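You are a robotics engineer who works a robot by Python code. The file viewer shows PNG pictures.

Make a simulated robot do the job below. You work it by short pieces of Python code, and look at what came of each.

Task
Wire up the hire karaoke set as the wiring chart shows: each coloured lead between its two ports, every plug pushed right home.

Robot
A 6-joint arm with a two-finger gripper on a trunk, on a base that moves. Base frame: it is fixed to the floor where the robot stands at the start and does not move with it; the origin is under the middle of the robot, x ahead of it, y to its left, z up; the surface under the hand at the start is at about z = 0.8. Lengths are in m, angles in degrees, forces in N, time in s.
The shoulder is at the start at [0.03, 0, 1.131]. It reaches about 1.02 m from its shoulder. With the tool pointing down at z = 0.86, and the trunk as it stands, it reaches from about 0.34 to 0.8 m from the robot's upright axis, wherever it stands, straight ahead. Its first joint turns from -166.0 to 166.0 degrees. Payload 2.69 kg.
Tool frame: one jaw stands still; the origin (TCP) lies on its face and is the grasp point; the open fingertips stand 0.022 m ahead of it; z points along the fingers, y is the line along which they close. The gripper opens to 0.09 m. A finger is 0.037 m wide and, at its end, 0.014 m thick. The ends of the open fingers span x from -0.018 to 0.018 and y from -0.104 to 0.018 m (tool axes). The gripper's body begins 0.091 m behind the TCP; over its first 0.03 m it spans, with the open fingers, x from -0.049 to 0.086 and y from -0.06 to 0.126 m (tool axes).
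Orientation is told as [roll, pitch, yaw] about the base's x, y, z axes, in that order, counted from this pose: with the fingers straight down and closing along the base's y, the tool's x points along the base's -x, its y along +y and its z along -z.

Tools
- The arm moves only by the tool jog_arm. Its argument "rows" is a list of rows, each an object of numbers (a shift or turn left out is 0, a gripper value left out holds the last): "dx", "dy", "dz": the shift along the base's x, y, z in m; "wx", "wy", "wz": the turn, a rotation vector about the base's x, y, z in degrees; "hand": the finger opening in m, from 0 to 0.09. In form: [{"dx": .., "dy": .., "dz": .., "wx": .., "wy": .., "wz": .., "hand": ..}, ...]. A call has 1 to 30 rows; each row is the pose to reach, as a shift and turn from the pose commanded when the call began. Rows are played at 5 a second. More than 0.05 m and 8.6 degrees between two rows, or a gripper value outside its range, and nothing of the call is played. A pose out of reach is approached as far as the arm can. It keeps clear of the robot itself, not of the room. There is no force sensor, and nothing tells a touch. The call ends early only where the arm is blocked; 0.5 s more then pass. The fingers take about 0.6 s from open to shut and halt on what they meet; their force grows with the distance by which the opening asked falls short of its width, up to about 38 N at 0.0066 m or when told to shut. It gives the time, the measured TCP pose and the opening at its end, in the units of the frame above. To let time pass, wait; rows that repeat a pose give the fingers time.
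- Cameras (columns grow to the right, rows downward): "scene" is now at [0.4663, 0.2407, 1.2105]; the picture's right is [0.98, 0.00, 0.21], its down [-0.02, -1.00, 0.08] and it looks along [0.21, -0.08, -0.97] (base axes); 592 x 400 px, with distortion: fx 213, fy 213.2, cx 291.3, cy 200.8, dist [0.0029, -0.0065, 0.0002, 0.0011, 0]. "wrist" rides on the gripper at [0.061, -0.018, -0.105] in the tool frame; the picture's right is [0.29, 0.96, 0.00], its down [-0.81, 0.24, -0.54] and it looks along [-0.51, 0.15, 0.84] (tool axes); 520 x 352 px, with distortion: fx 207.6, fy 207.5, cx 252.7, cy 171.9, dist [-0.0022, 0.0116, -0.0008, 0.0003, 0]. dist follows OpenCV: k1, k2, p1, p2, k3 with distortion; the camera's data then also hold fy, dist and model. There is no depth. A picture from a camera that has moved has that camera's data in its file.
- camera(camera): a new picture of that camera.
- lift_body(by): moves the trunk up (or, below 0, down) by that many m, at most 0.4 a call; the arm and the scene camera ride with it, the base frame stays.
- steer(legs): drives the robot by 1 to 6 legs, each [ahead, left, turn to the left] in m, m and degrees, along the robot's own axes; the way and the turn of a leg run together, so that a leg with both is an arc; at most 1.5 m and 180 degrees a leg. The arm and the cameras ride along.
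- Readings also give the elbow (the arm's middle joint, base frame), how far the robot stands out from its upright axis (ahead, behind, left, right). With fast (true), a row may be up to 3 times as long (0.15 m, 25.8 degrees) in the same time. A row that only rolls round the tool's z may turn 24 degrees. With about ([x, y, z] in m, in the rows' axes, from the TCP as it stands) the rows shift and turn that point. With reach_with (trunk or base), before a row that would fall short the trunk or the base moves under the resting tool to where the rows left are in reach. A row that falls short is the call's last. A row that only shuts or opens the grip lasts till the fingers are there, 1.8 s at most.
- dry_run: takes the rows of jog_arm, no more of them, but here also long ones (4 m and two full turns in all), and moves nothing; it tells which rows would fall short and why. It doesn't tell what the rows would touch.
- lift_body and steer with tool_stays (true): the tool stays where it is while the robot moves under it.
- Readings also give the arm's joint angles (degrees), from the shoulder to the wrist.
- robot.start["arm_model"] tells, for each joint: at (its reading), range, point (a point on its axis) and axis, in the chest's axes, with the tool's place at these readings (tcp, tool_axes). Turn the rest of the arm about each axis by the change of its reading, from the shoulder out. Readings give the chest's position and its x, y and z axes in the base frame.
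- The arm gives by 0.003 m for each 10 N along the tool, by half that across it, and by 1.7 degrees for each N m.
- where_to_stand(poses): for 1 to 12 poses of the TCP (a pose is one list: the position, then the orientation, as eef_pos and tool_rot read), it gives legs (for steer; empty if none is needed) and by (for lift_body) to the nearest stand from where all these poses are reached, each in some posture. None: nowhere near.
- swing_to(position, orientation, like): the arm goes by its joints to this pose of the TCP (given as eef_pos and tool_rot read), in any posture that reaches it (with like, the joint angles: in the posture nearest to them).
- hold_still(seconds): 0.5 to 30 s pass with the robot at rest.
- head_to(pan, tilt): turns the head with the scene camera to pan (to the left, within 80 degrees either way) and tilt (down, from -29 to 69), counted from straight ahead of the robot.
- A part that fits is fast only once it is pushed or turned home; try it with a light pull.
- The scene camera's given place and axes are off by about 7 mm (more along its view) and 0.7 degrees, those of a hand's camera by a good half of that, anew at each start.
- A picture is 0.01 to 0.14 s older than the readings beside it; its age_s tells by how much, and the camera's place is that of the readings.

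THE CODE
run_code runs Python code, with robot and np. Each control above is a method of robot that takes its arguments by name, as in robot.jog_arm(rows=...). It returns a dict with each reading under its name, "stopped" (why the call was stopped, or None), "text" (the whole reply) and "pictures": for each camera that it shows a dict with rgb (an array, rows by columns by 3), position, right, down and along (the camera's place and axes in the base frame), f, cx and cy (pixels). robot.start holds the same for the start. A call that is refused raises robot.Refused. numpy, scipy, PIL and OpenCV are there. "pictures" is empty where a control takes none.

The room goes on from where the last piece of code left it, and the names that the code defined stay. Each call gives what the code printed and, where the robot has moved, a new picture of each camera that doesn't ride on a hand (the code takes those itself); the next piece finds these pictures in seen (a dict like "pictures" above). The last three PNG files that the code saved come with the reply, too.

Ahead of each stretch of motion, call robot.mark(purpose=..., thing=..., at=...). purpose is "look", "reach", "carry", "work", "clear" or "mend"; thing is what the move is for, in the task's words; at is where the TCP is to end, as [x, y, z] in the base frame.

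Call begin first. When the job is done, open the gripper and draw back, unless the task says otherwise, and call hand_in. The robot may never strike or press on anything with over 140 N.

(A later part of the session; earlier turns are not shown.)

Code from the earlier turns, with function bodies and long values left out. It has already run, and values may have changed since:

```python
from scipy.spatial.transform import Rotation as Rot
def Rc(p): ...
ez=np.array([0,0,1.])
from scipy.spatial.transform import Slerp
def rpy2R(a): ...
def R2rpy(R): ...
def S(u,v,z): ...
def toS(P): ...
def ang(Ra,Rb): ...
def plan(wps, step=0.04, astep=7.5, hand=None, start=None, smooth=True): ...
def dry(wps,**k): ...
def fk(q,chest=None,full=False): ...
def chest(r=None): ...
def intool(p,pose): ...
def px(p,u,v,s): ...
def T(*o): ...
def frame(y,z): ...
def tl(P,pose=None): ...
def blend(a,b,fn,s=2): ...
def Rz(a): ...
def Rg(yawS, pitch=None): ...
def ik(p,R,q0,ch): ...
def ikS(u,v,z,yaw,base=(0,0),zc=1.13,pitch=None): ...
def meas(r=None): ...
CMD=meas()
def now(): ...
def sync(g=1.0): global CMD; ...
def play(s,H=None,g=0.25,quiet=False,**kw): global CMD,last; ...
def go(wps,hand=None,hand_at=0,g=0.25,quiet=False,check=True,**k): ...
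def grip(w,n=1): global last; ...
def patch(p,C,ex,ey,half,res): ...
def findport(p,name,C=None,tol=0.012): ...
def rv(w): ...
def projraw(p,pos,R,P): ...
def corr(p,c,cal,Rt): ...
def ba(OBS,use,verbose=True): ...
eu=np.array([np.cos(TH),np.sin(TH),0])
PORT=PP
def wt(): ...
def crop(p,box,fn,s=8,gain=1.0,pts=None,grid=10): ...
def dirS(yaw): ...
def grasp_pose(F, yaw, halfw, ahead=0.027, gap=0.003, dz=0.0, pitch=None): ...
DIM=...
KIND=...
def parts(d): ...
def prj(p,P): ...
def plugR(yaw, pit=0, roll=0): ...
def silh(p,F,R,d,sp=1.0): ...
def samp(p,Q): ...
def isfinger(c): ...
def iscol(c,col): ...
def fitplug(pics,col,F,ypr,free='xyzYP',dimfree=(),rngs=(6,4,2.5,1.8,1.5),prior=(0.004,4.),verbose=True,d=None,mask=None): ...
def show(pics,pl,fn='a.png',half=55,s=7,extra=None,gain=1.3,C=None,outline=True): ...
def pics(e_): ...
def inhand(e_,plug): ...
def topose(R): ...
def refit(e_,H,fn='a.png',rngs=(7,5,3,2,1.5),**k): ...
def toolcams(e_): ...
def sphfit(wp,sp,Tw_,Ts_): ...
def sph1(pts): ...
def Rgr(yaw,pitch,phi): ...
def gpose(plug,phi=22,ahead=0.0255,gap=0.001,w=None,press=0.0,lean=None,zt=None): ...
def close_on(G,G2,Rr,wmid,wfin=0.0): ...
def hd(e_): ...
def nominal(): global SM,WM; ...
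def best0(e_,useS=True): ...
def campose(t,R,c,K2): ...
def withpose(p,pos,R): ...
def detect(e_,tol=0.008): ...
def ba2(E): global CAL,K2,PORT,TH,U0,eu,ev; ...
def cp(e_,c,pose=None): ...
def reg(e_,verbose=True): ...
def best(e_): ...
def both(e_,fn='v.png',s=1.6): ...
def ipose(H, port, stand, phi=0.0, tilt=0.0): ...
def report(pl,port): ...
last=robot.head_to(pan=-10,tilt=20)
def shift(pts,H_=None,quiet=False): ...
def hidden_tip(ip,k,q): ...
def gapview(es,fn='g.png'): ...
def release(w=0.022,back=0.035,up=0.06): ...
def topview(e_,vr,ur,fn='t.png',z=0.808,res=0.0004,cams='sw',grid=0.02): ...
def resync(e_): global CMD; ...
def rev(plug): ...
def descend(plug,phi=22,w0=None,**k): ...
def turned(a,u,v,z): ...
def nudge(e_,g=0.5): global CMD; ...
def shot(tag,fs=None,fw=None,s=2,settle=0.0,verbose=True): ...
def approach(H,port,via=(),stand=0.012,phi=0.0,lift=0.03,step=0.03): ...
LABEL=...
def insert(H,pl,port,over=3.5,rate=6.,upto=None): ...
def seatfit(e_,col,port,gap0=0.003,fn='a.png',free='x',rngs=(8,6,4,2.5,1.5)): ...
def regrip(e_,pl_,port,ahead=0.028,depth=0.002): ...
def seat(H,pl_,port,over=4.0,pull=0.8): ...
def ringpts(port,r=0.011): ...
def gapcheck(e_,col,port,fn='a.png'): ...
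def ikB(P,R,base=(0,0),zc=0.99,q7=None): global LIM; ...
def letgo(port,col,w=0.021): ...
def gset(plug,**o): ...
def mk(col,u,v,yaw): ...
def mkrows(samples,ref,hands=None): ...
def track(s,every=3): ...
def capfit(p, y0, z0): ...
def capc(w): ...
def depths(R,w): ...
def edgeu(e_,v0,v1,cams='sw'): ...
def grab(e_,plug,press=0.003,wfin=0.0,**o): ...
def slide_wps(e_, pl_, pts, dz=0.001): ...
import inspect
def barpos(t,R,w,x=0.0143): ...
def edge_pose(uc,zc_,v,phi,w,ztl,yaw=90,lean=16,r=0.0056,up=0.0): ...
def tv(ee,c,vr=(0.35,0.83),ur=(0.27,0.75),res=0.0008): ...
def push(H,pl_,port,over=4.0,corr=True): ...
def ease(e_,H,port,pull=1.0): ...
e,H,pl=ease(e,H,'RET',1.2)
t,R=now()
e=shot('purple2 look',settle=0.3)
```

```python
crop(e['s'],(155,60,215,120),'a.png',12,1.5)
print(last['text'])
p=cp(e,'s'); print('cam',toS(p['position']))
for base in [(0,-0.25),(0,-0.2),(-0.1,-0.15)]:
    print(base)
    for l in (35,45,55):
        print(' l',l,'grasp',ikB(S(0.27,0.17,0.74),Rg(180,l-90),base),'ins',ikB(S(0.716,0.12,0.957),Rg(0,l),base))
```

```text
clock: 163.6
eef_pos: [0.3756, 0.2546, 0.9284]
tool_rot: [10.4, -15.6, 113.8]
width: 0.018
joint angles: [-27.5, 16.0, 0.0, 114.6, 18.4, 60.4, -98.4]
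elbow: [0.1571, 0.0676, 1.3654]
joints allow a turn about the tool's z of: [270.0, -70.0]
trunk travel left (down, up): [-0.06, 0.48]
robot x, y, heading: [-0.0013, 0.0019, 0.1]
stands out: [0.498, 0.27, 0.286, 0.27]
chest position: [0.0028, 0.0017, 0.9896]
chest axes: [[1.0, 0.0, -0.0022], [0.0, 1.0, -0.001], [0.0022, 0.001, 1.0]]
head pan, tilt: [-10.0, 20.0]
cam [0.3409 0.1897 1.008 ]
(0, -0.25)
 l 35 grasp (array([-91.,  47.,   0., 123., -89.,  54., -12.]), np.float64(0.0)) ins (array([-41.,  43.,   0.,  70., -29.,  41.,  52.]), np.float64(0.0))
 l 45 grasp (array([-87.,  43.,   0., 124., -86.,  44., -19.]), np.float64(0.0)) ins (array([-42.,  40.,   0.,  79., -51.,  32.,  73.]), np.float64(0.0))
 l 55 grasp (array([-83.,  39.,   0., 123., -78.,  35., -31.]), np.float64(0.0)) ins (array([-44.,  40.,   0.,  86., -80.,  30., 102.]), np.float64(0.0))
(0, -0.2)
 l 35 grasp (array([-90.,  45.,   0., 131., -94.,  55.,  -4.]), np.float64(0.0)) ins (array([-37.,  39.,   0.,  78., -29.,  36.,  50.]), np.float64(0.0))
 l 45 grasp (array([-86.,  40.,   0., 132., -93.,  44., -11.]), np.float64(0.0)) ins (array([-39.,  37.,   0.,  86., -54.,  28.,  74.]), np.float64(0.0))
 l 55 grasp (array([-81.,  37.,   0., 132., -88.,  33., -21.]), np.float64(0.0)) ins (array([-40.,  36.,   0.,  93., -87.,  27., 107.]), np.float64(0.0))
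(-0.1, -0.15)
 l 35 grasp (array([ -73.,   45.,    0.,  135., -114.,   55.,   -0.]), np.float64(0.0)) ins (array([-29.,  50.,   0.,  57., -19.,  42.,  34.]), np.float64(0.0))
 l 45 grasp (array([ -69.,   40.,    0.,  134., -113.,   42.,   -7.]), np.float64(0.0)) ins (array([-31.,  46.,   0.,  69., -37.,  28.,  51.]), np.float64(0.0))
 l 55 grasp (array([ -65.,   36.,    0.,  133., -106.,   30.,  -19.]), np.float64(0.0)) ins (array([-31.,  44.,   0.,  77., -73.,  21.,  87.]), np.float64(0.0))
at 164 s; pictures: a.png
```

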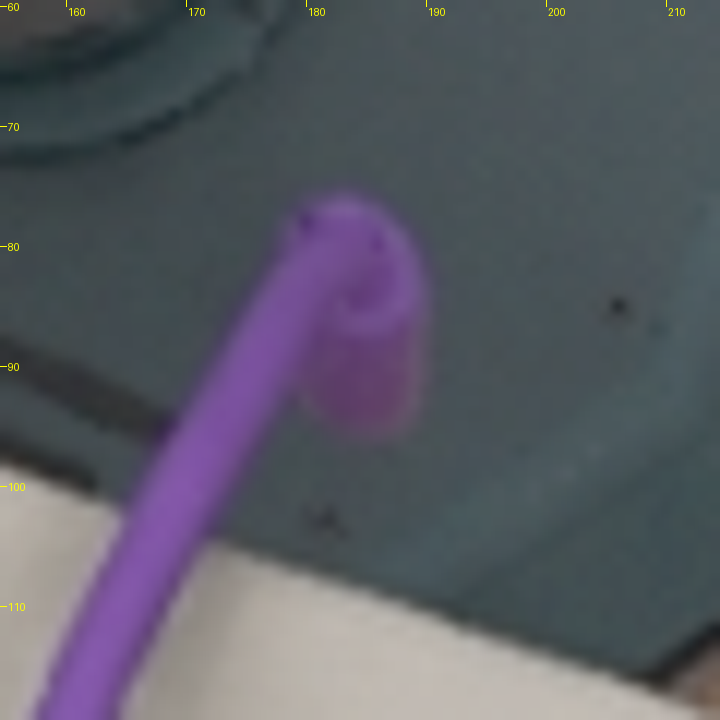

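```python
def ray(p,uv):
    d=Rc(p)@np.array([(uv[0]-p['cx'])/p['f'],(uv[1]-p['cy'])/p['f'],1.0]); return d
for Z in (0.21,0.23,0.25,0.27):
    print(Z,toS(p['position']+ray(p,(184,81.5))*Z),toS(p['position']+ray(p,(184.7,91))*(Z+0.028)))
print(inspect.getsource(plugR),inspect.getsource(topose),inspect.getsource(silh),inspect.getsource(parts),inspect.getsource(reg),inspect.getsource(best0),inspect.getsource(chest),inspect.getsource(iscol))
print(S(0,-0.25,0))
```

```text
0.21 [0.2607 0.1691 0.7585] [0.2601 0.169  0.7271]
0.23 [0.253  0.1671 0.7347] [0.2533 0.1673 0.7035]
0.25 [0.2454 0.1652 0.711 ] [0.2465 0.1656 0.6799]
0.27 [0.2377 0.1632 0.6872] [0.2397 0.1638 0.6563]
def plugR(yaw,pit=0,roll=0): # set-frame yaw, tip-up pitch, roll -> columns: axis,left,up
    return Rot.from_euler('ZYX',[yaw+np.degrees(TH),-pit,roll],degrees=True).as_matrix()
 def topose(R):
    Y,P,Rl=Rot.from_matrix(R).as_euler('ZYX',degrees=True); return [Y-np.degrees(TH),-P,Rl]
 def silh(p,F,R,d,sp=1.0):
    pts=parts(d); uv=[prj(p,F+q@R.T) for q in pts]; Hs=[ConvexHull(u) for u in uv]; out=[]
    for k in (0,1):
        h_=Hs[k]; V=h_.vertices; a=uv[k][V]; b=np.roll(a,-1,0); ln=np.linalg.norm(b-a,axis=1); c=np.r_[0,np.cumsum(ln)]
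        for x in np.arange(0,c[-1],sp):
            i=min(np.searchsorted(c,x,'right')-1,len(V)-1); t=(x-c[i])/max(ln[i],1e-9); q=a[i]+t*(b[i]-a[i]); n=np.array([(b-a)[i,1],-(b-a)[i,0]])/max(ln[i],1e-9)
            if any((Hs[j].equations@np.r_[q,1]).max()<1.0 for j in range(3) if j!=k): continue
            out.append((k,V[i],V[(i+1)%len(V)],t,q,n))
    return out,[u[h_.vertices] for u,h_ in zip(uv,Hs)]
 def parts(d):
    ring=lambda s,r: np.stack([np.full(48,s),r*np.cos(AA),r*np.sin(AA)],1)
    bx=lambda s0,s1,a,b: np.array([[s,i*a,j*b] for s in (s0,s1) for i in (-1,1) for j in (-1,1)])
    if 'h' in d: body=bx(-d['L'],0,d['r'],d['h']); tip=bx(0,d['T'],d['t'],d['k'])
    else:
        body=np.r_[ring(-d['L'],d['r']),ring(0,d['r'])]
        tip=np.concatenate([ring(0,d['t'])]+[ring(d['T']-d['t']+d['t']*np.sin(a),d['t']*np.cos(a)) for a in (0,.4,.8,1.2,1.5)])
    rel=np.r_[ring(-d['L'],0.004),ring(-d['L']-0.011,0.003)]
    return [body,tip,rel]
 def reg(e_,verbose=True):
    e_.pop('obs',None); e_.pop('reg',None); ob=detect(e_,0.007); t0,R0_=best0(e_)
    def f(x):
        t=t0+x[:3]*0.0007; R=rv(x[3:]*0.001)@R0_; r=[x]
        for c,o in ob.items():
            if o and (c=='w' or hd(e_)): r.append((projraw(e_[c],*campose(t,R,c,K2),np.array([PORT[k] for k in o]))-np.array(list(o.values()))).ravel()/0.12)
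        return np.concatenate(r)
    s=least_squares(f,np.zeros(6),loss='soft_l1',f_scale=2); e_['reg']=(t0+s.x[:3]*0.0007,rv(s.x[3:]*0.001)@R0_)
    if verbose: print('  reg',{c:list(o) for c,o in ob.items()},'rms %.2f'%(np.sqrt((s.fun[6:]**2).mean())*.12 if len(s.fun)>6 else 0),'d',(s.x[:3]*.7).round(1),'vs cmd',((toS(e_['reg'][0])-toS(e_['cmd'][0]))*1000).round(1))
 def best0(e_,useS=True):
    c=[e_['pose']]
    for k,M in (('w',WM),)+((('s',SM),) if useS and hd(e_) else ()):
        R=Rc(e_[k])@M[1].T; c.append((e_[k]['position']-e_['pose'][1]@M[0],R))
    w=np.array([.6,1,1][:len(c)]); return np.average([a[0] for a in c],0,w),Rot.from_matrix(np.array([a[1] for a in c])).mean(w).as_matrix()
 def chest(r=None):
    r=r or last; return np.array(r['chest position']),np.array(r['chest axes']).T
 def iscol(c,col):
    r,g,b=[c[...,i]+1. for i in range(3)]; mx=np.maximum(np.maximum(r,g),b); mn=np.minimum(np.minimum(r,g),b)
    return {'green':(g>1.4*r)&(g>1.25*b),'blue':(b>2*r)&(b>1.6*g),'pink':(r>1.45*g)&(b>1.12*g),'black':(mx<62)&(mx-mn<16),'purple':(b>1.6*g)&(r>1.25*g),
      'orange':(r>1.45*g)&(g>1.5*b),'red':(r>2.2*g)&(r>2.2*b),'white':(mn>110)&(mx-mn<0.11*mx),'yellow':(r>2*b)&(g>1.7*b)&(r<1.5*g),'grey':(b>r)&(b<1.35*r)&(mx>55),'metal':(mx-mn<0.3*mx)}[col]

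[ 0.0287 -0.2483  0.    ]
at 164 s; pictures: none, as the robot has not moved
```

```python
robot.mark(purpose='reach',thing='purple lead, second plug',at=S(0.258,0.164,0.748).tolist())
last=robot.steer(legs=[[0.029,-0.25,0]],tool_stays=True); print(last['text']); sync(1.0)
e=shot('purple2 after base',settle=0.3); both(e)
topview(e,(0.40,0.0),(0.62,0.22),res=0.0005,grid=0.05)
```

```text
clock: 169.5
eef_pos: [0.3783, 0.2449, 0.9303]
tool_rot: [10.3, -15.6, 113.3]
width: 0.018
joint angles: [-50.6, 32.8, 0.0, 87.2, 20.7, 63.9, -74.4]
elbow: [0.2202, -0.0617, 1.3125]
trunk travel left (down, up): [-0.06, 0.48]
robot x, y, heading: [0.0288, -0.2563, -0.4]
stands out: [0.475, 0.27, 0.536, 0.27]
chest position: [0.0308, -0.255, 0.9906]
chest axes: [[1.0, -0.0052, -0.0022], [0.0052, 1.0, -0.0023], [0.0023, 0.0023, 1.0]]
head pan, tilt: [-10.0, 20.0]
  reg {'s': [], 'w': []} rms 0.00 d [0. 0. 0.] vs cmd [ 0.3  0.8 -0.3]
at 170 s; pictures: scene, v.png, t.png
```

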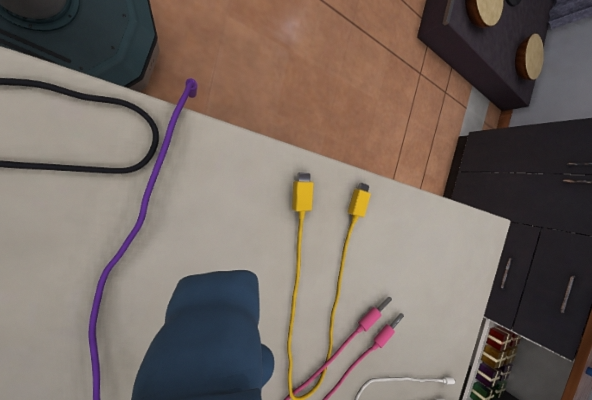

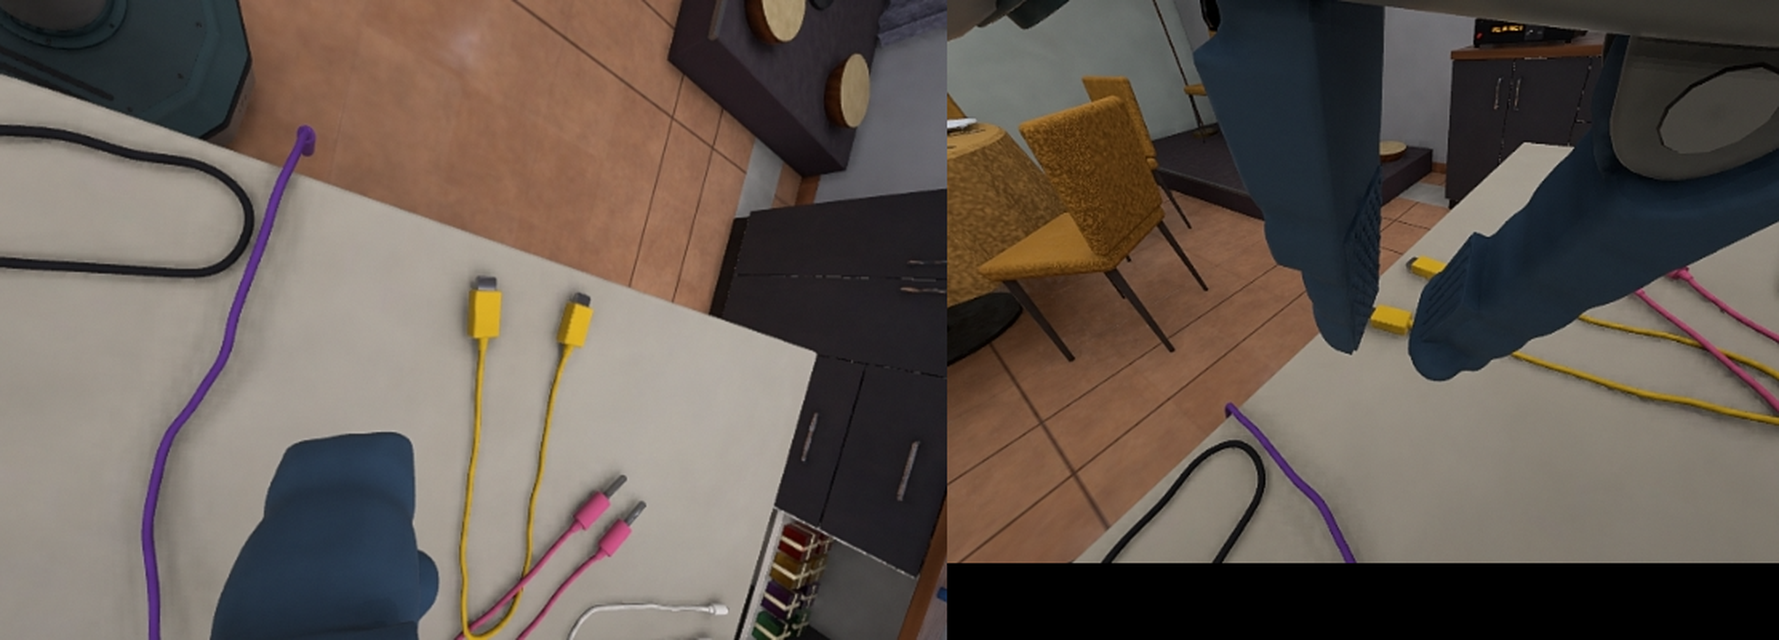

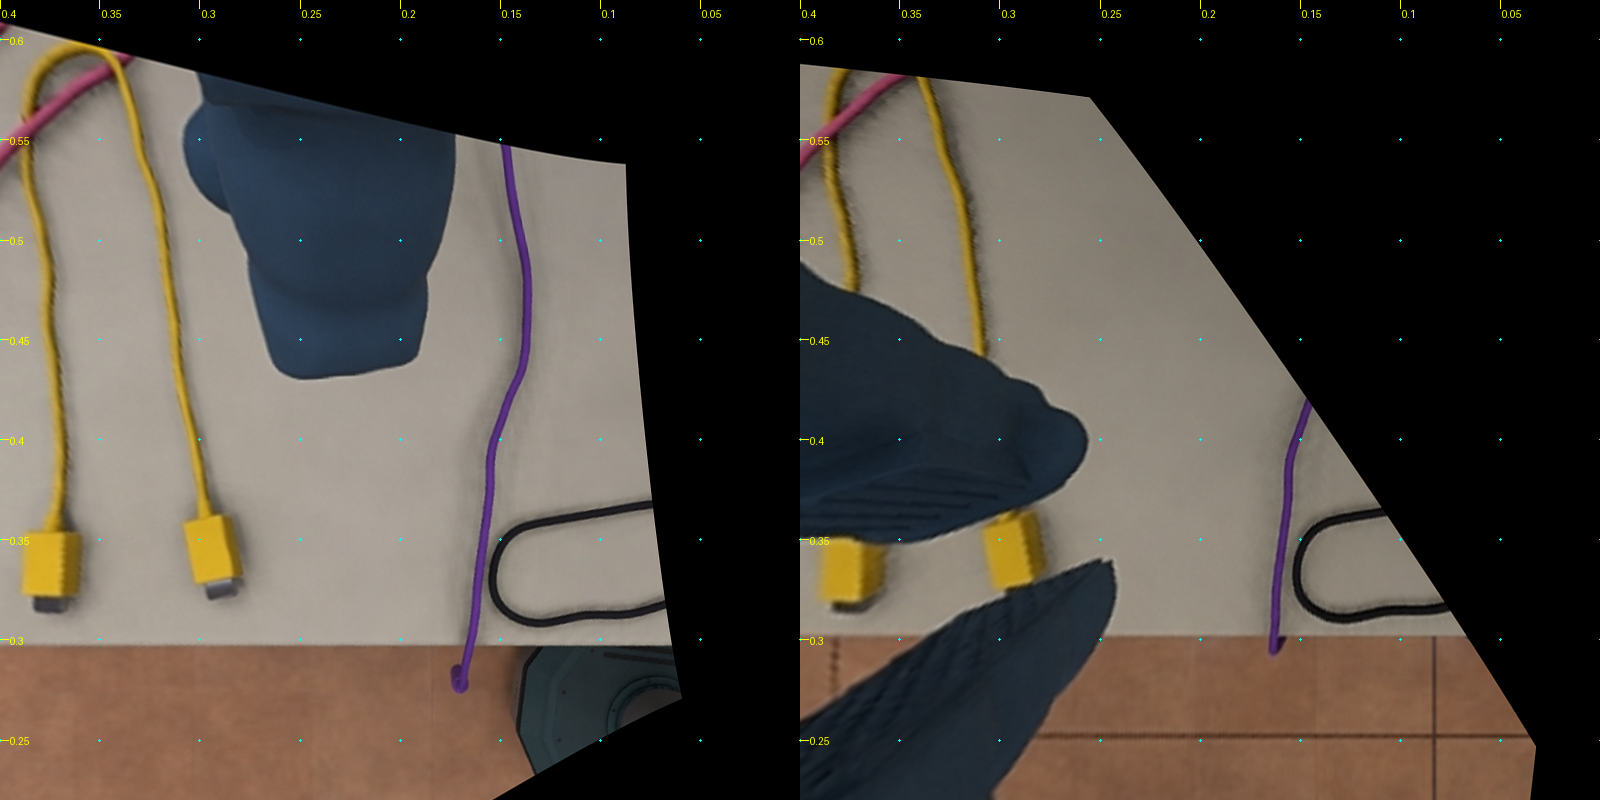

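```python
def Rhang(a,d,l):
    # tool whose plug direction (lean l) lies along a; fingers lean toward the horizontal direction d
    a=a/np.linalg.norm(a); d=d-a*(d@a); d/=np.linalg.norm(d); c,s_=np.cos(np.radians(l)),np.sin(np.radians(l))
    z=a*s_+d*c; x=-a*c+d*s_; return np.stack([x,np.cross(z,x),z],1)
def Ftool(l,r=0.0056,xb=-0.007,margin=0.0018):
    c,s_=np.cos(np.radians(l)),np.sin(np.radians(l)); al=0.0185*c+0.021*s_+margin; k=al-(-xb*c+0.0043*s_)
    return np.array([xb-k*c,-r,0.0043+k*s_])
def hangpose(F,a,d,l,gap=0.0,**k):
    R=Rhang(a,d,l); return F-R@(Ftool(l,**k)-np.array([0,gap,0])),R
LH=40
G,RG=hangpose(S(0.260,0.169,0.727),-ez,eu,LH,gap=0.007); print(toS(G),Ftool(LH),ang(RG,Rg(180,LH-90)))
pre=G-RG[:,2]*0.05
t,R=now(); mid=Slerp([0,1],Rot.from_matrix([R,RG]))
wps=[(S(0.27,0.17,0.90),mid(0.6).as_matrix()),(pre+S(-0.015,0,0.03),RG),(pre,RG)]
s=plan(wps,step=0.03); track(s,2); print(robot.dry_run(rows=mkrows(s,CMD))['text'][:400])
```

```text
[0.2612 0.1564 0.7565] [-0.0234 -0.0056  0.018 ] 8.213390565144335e-15
0 [0.395 0.198 0.928] [-52.  32.   0.  89.  18.  62. -75.] 0.0
2 [0.362 0.19  0.921] [-58.  28.   0.  95.   7.  57. -74.] 0.0
4 [0.329 0.183 0.913] [-65.  25.   0. 102.  -6.  52. -69.] 0.0
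6 [0.296 0.176 0.906] [-73.  22.   0. 109. -21.  49. -62.] 0.0
8 [0.265 0.169 0.892] [-80.  22.   0. 115. -36.  47. -53.] 0.0
10 [0.242 0.164 0.863] [-87.  25.   0. 121. -53.  47. -41.] 0.0
12 [0.219 0.159 0.833] [-94.  30.   0. 126. -68.  50. -30.] 0.0
14 [0.218 0.156 0.798] [-96.  36.   0. 127. -77.  52. -22.] 0.0
15 [0.223 0.156 0.789] [-95.  37.   0. 127. -79.  51. -21.] 0.0
every row is in reach
at 170 s; pictures: scene
```

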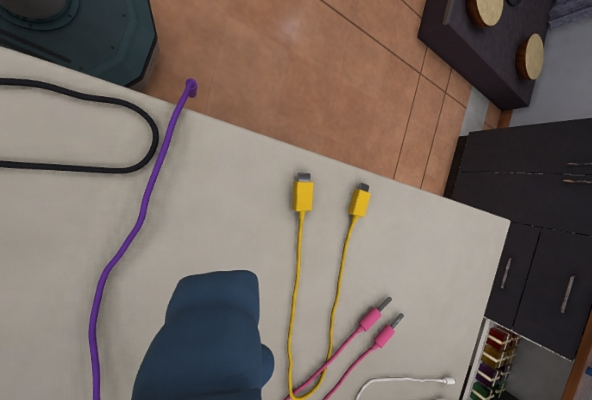

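```python
pre=G-RG[:,2]*0.06
go([(S(0.265,0.17,0.90),mid(0.6).as_matrix()),(pre+S(-0.012,0,0.03),RG),(pre,RG)],hand=0.03,step=0.03,g=0)
e=shot('purple2 prehang',settle=0.4); both(e)
```

```text
t 174.0 uvz [0.216  0.1574 0.795 ] err mm [ 0.8  1.  -0. ] aerr 0.33 w 0.0302 q [-96.4, 36.0, 0.0, 127.0, -76.6, 51.9, -22.0] zc 0.9903
  reg {'s': ['SEND', 'MIC2', 'MIC1', 'MUSR', 'MUSL', 'SPKL', 'LIN', 'PPAD'], 'w': []} rms 0.10 d [-0.8  0.4 -0.8] vs cmd [-0.6  1.2 -0.9]
at 175 s; pictures: scene, v.png
```

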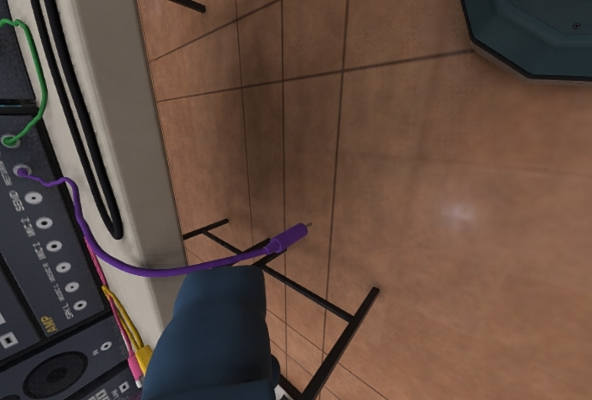

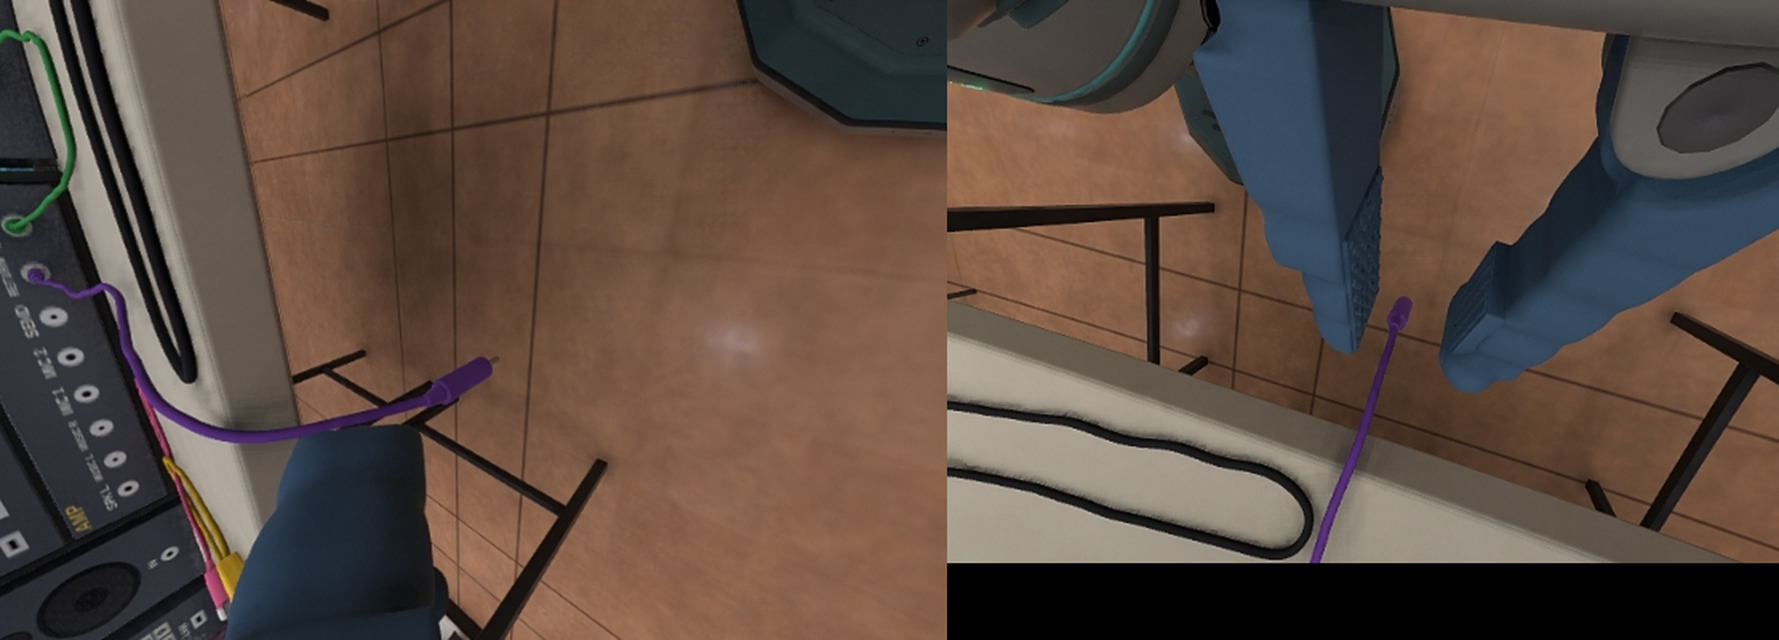

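```python
def fitgen(PP_,col,F,R,fn='a.png',**k):
    Q=plugR(0)@R.T; V=[withpose(p,Q@p['position'],Q@Rc(p)) for p in PP_]
    k.setdefault('free','xyzYPR' if 'h' in DIM[KIND[col]] else 'xyzYP'); k.setdefault('verbose',False)
    q=fitplug(V,col,Q@F,[0,0,0],**k); pl_=dict(q,F=Q.T@q['F'],R=Q.T@q['R'],tip=Q.T@q['tip']); pl_['ypr']=np.array(topose(pl_['R']))
    if fn: show(PP_,pl_,fn,half=40,s=9)
    print(col,'F',toS(pl_['F']),'axis',toS(pl_['R'][:,0]).round(3)); return pl_
def tri2(PP_,uvs):
    A=np.zeros((3,3)); b=np.zeros(3)
    for p,uv in zip(PP_,uvs):
        d=ray(p,uv); d/=np.linalg.norm(d); M=np.eye(3)-np.outer(d,d); A+=M; b+=M@p['position']
    return np.linalg.solve(A,b)
def vpx(x,y):
    # pixel of the joint view (v.png) -> pixel of its camera
    x/=1.6; y/=1.6
    return (x,y) if x<592 else (519-(x-592),351-y)
def axR(a):
    a=a/np.linalg.norm(a); l=np.cross(ez if abs(a[2])<0.9 else eu,a); l/=np.linalg.norm(l); return np.stack([a,l,np.cross(a,l)],1)
PP=pics(e); Ff=tri2(PP,[vpx(485,367),vpx(1403,303)]); Rr_=tri2(PP,[vpx(443,391),vpx(1398,319)]); print(toS(Ff),toS(Rr_),np.linalg.norm(Ff-Rr_))
pl=fitgen(PP,'purple',Ff,axR(Ff-Rr_),rngs=(4,3,2,1.5),prior=(0.006,8.))
```

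```text
[0.2489 0.1645 0.6975] [0.2494 0.1652 0.7272] 0.02973452165188172
purple F [0.2496 0.1645 0.698 ] axis [ 0.005  0.    -1.   ]
at 175 s; pictures: a.png
```

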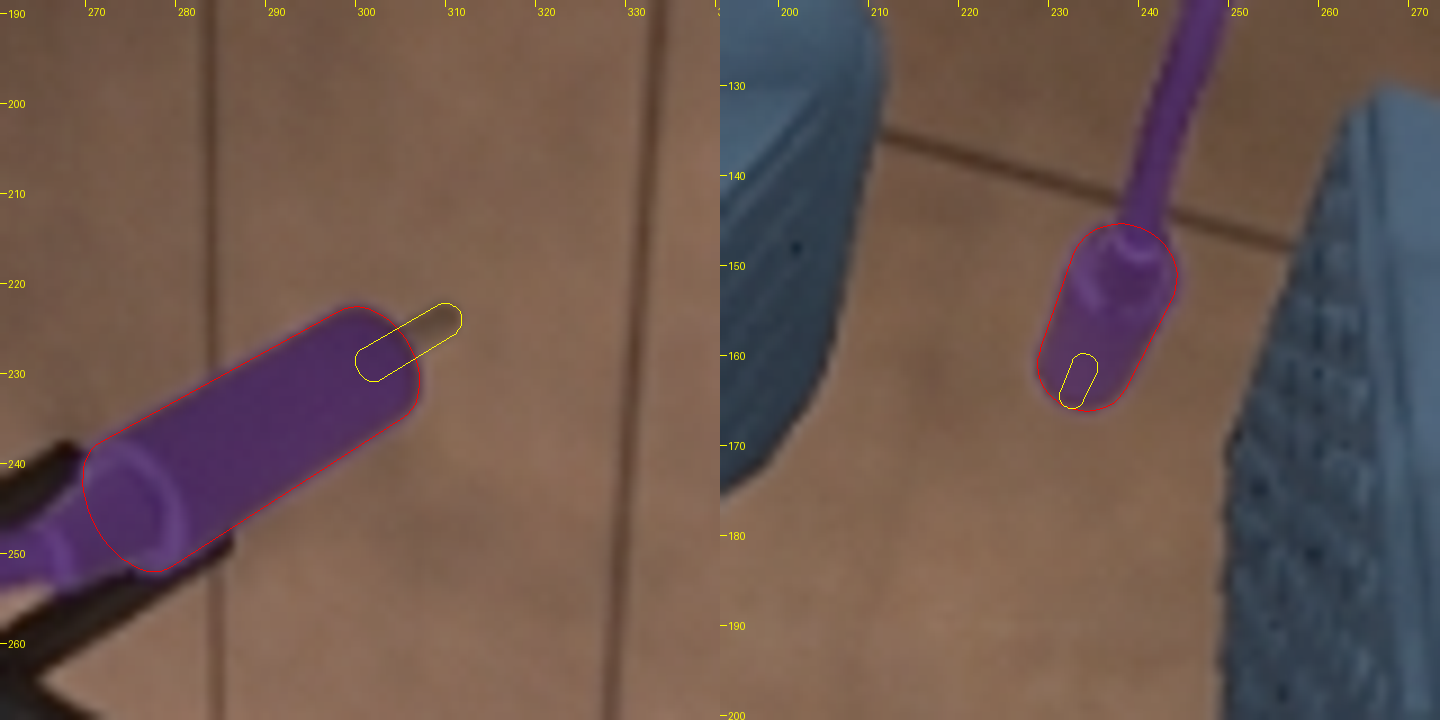

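```python
nudge(e,0.7)
G,RG=hangpose(pl['F'],pl['R'][:,0],eu,LH,gap=0.0025)
robot.mark(purpose='reach',thing='purple lead, second plug',at=G.tolist())
go([(G-RG[:,2]*0.035+RG[:,1]*0.003,RG),(G,RG)],hand=0.022,step=0.018,g=0)
e=shot('purple2 around',settle=0.3); both(e)
pl=fitgen(pics(e),'purple',pl['F'],pl['R'],rngs=(6,4,3,2,1.5))
H=inhand(e,pl); print(H['F']*1000,H['R'][:,0],Ftool(LH)*1000)
```

```text
t 176.6 uvz [0.2508 0.154  0.7272] err mm [ 0.1 -2.4 -0.3] aerr 0.22 w 0.0222 q [-91.6, 45.9, 0.0, 125.1, -88.0, 50.3, -11.4] zc 0.9903
  reg {'s': [], 'w': []} rms 0.00 d [0. 0. 0.] vs cmd [ 0.7 -1.2  0.7]
purple F [0.2499 0.1637 0.6979] axis [-0.013 -0.027 -1.   ]
[-24.3514  -8.4346  18.0818] [-0.7798  0.0285  0.6254] [-23.3505  -5.6     18.0197]
at 177 s; pictures: scene, v.png, a.png
```

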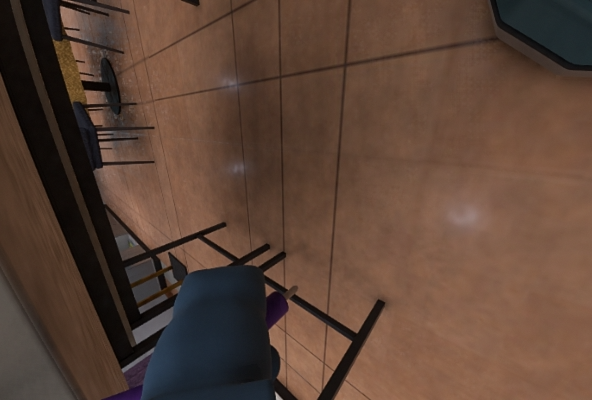

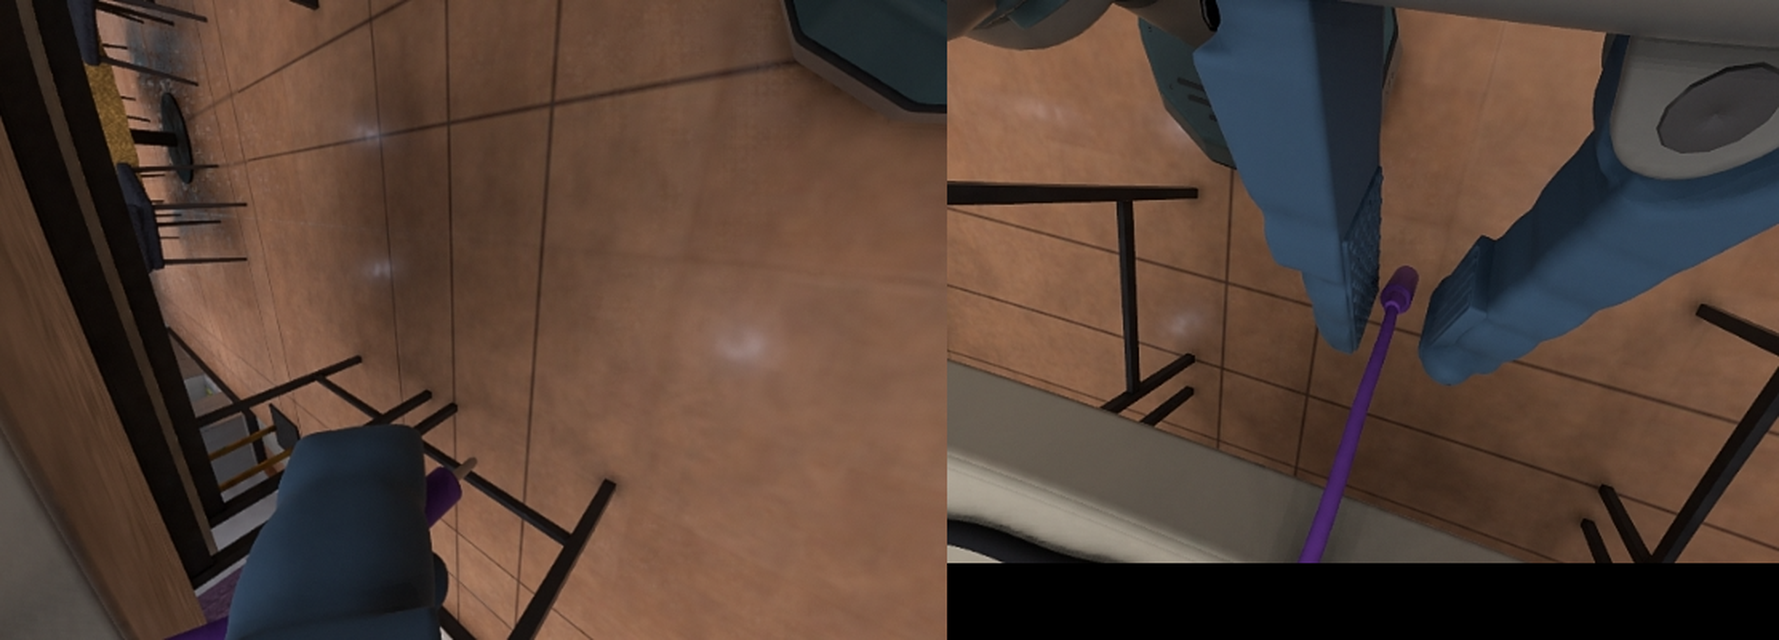

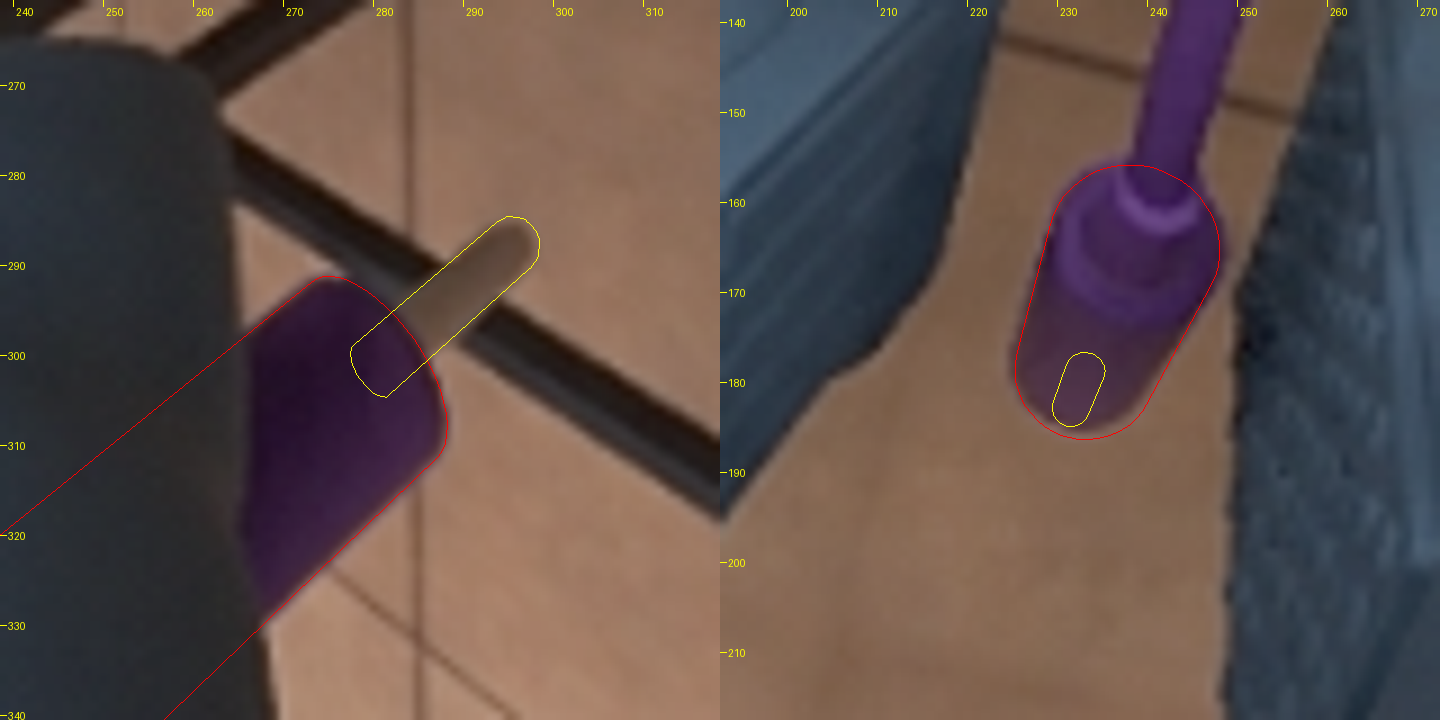

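```python
shift([(0,1.5,0),(0,2.5,0),(0,2.5,0)],[0.017,0.013,0.0])
e=shot('purple2 closed',settle=0.2); both(e)
def refit2(e_,H,**k):
    t,R=best(e_); pl_=fitgen(pics(e_),H['col'],t+R@H['F'],R@H['R'],**k); Hn=inhand(e_,pl_); a=Hn['R'][:,0]
    print('  in tool F',(Hn['F']*1000).round(1),'lean %.1f side %.1f'%(np.degrees(np.arctan2(a[2],-a[0])),np.degrees(np.arcsin(a[1])))); return Hn,pl_
H['F'][1]=-0.005
H,pl=refit2(e,H,rngs=(6,4,3,2,1.5))
P,Rp=ipose(H,'EOUT',0.012)
t,R=now(); print(ang(R,Rp))
for sg in (1,-1):
    zt=R[:,2]
    wps=[(t+S(-0.02,0,0.06),R),(S(0.24,0.17,0.89),R@rv(np.array([0,0,sg*np.radians(30)]))),(S(0.42,0.16,0.99),R@rv(np.array([0,0,sg*np.radians(105)]))),(S(0.60,0.125,0.985),Rp),(P,Rp)]
    s=plan(wps,step=0.03); print(sg,len(s)); track(s,3)
```

```text
t 178.7 uvz [0.2515 0.1568 0.727 ] err mm [ 0.8 -2.1 -0.5] aerr 0.13 w 0.0104 q [-91.5, 46.0, 0.0, 124.6, -87.6, 50.2, -12.0] zc 0.9903
  reg {'s': [], 'w': []} rms 0.00 d [0. 0. 0.] vs cmd [ 1.1 -1.1  0.6]
purple F [0.2486 0.1613 0.6985] axis [-0.025 -0.035 -0.999]
  in tool F [-24.9  -3.5  16.5] lean 38.2 side 2.0
178.57569811497308
1 32
0 [0.246 0.159 0.743] [-92.  44.   0. 125. -86.  50. -14.] 0.0
3 [0.234 0.163 0.821] [-94.  33.   0. 126. -76.  52. -17.] 0.0
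6 [0.246 0.169 0.89 ] [-92.  24.   0. 125. -70.  54.  -7.] 0.0
9 [0.296 0.167 0.921] [-86.  21.   0. 123. -72.  53.   7.] 0.0
12 [0.348 0.164 0.95 ] [-79.  19.   0. 120. -72.  50.  21.] 0.0
15 [0.4   0.161 0.979] [-73.  18.   0. 116. -71.  48.  35.] 0.0
18 [0.451 0.154 0.989] [-67.  20.   0. 111. -67.  45.  47.] 0.0
21 [0.502 0.144 0.988] [-60.  23.   0. 105. -61.  43.  57.] 0.0
24 [0.552 0.134 0.986] [-55.  26.   0.  98. -52.  41.  66.] 0.0
27 [0.606 0.125 0.982] [-49.  30.   0.  90. -43.  39.  72.] 0.0
30 [0.679 0.12  0.957] [-44.  39.   0.  79. -39.  38.  66.] 0.0
31 [0.689 0.119 0.954] [-44.  40.   0.  77. -39.  38.  65.] 0.0
-1 31
0 [0.246 0.159 0.743] [-92.  44.   0. 125. -86.  50. -14.] 0.0
3 [0.234 0.163 0.823] [-94.  33.   0. 126. -76.  52. -37.] 0.0
6 [0.248 0.169 0.892] [-92.  24.   0. 125. -70.  54. -72.] 0.0
9 [0.299 0.167 0.923] [ -85.   21.    0.  123.  -72.   52. -101.] 0.0
12 [0.352 0.164 0.952] [ -78.   19.    0.  120.  -72.   50. -131.] 0.0
15 [0.406 0.161 0.982] [ -72.   18.    0.  115.  -71.   47. -162.] 0.0
17 [0.441 0.156 0.989] [ -68.   18.    0.  116.  -78.   43. -172.] 0.081
18 [0.459 0.152 0.989] [ -65.   18.    0.  117.  -86.   40. -172.] 0.155
19 [0.477 0.149 0.988] [ -63.   18.    0.  118.  -94.   37. -172.] 0.224
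20 [0.495 0.145 0.988] [ -59.   18.    0.  119. -103.   32. -172.] 0.286
21 [0.513 0.142 0.987] [ -56.   18.    0.  120. -113.   27. -172.] 0.341
22 [0.53  0.139 0.987] [ -52.   19.    0.  119. -123.   21. -172.] 0.388
23 [0.548 0.135 0.986] [ -47.   19.    0.  117. -134.   14. -172.] 0.425
24 [0.566 0.132 0.986] [ -44.   20.    0.  113. -145.    5. -172.] 0.449
25 [0.584 0.128 0.985] [ -40.   23.    0.  104. -164.  -12. -162.] 0.442
26 [0.605 0.125 0.982] [ -39.   25.    0.  101. -164.  -13. -167.] 0.441
27 [0.631 0.123 0.974] [ -38.   28.    0.   97. -164.  -14. -170.] 0.432
28 [0.658 0.121 0.965] [ -36.   31.    0.   93. -164.  -14. -171.] 0.422
29 [0.679 0.12  0.957] [ -36.   34.    0.   90. -164.  -15. -171.] 0.415
30 [0.689 0.119 0.954] [ -35.   35.    0.   88. -164.  -15. -172.] 0.413
at 179 s; pictures: scene, v.png, a.png
```

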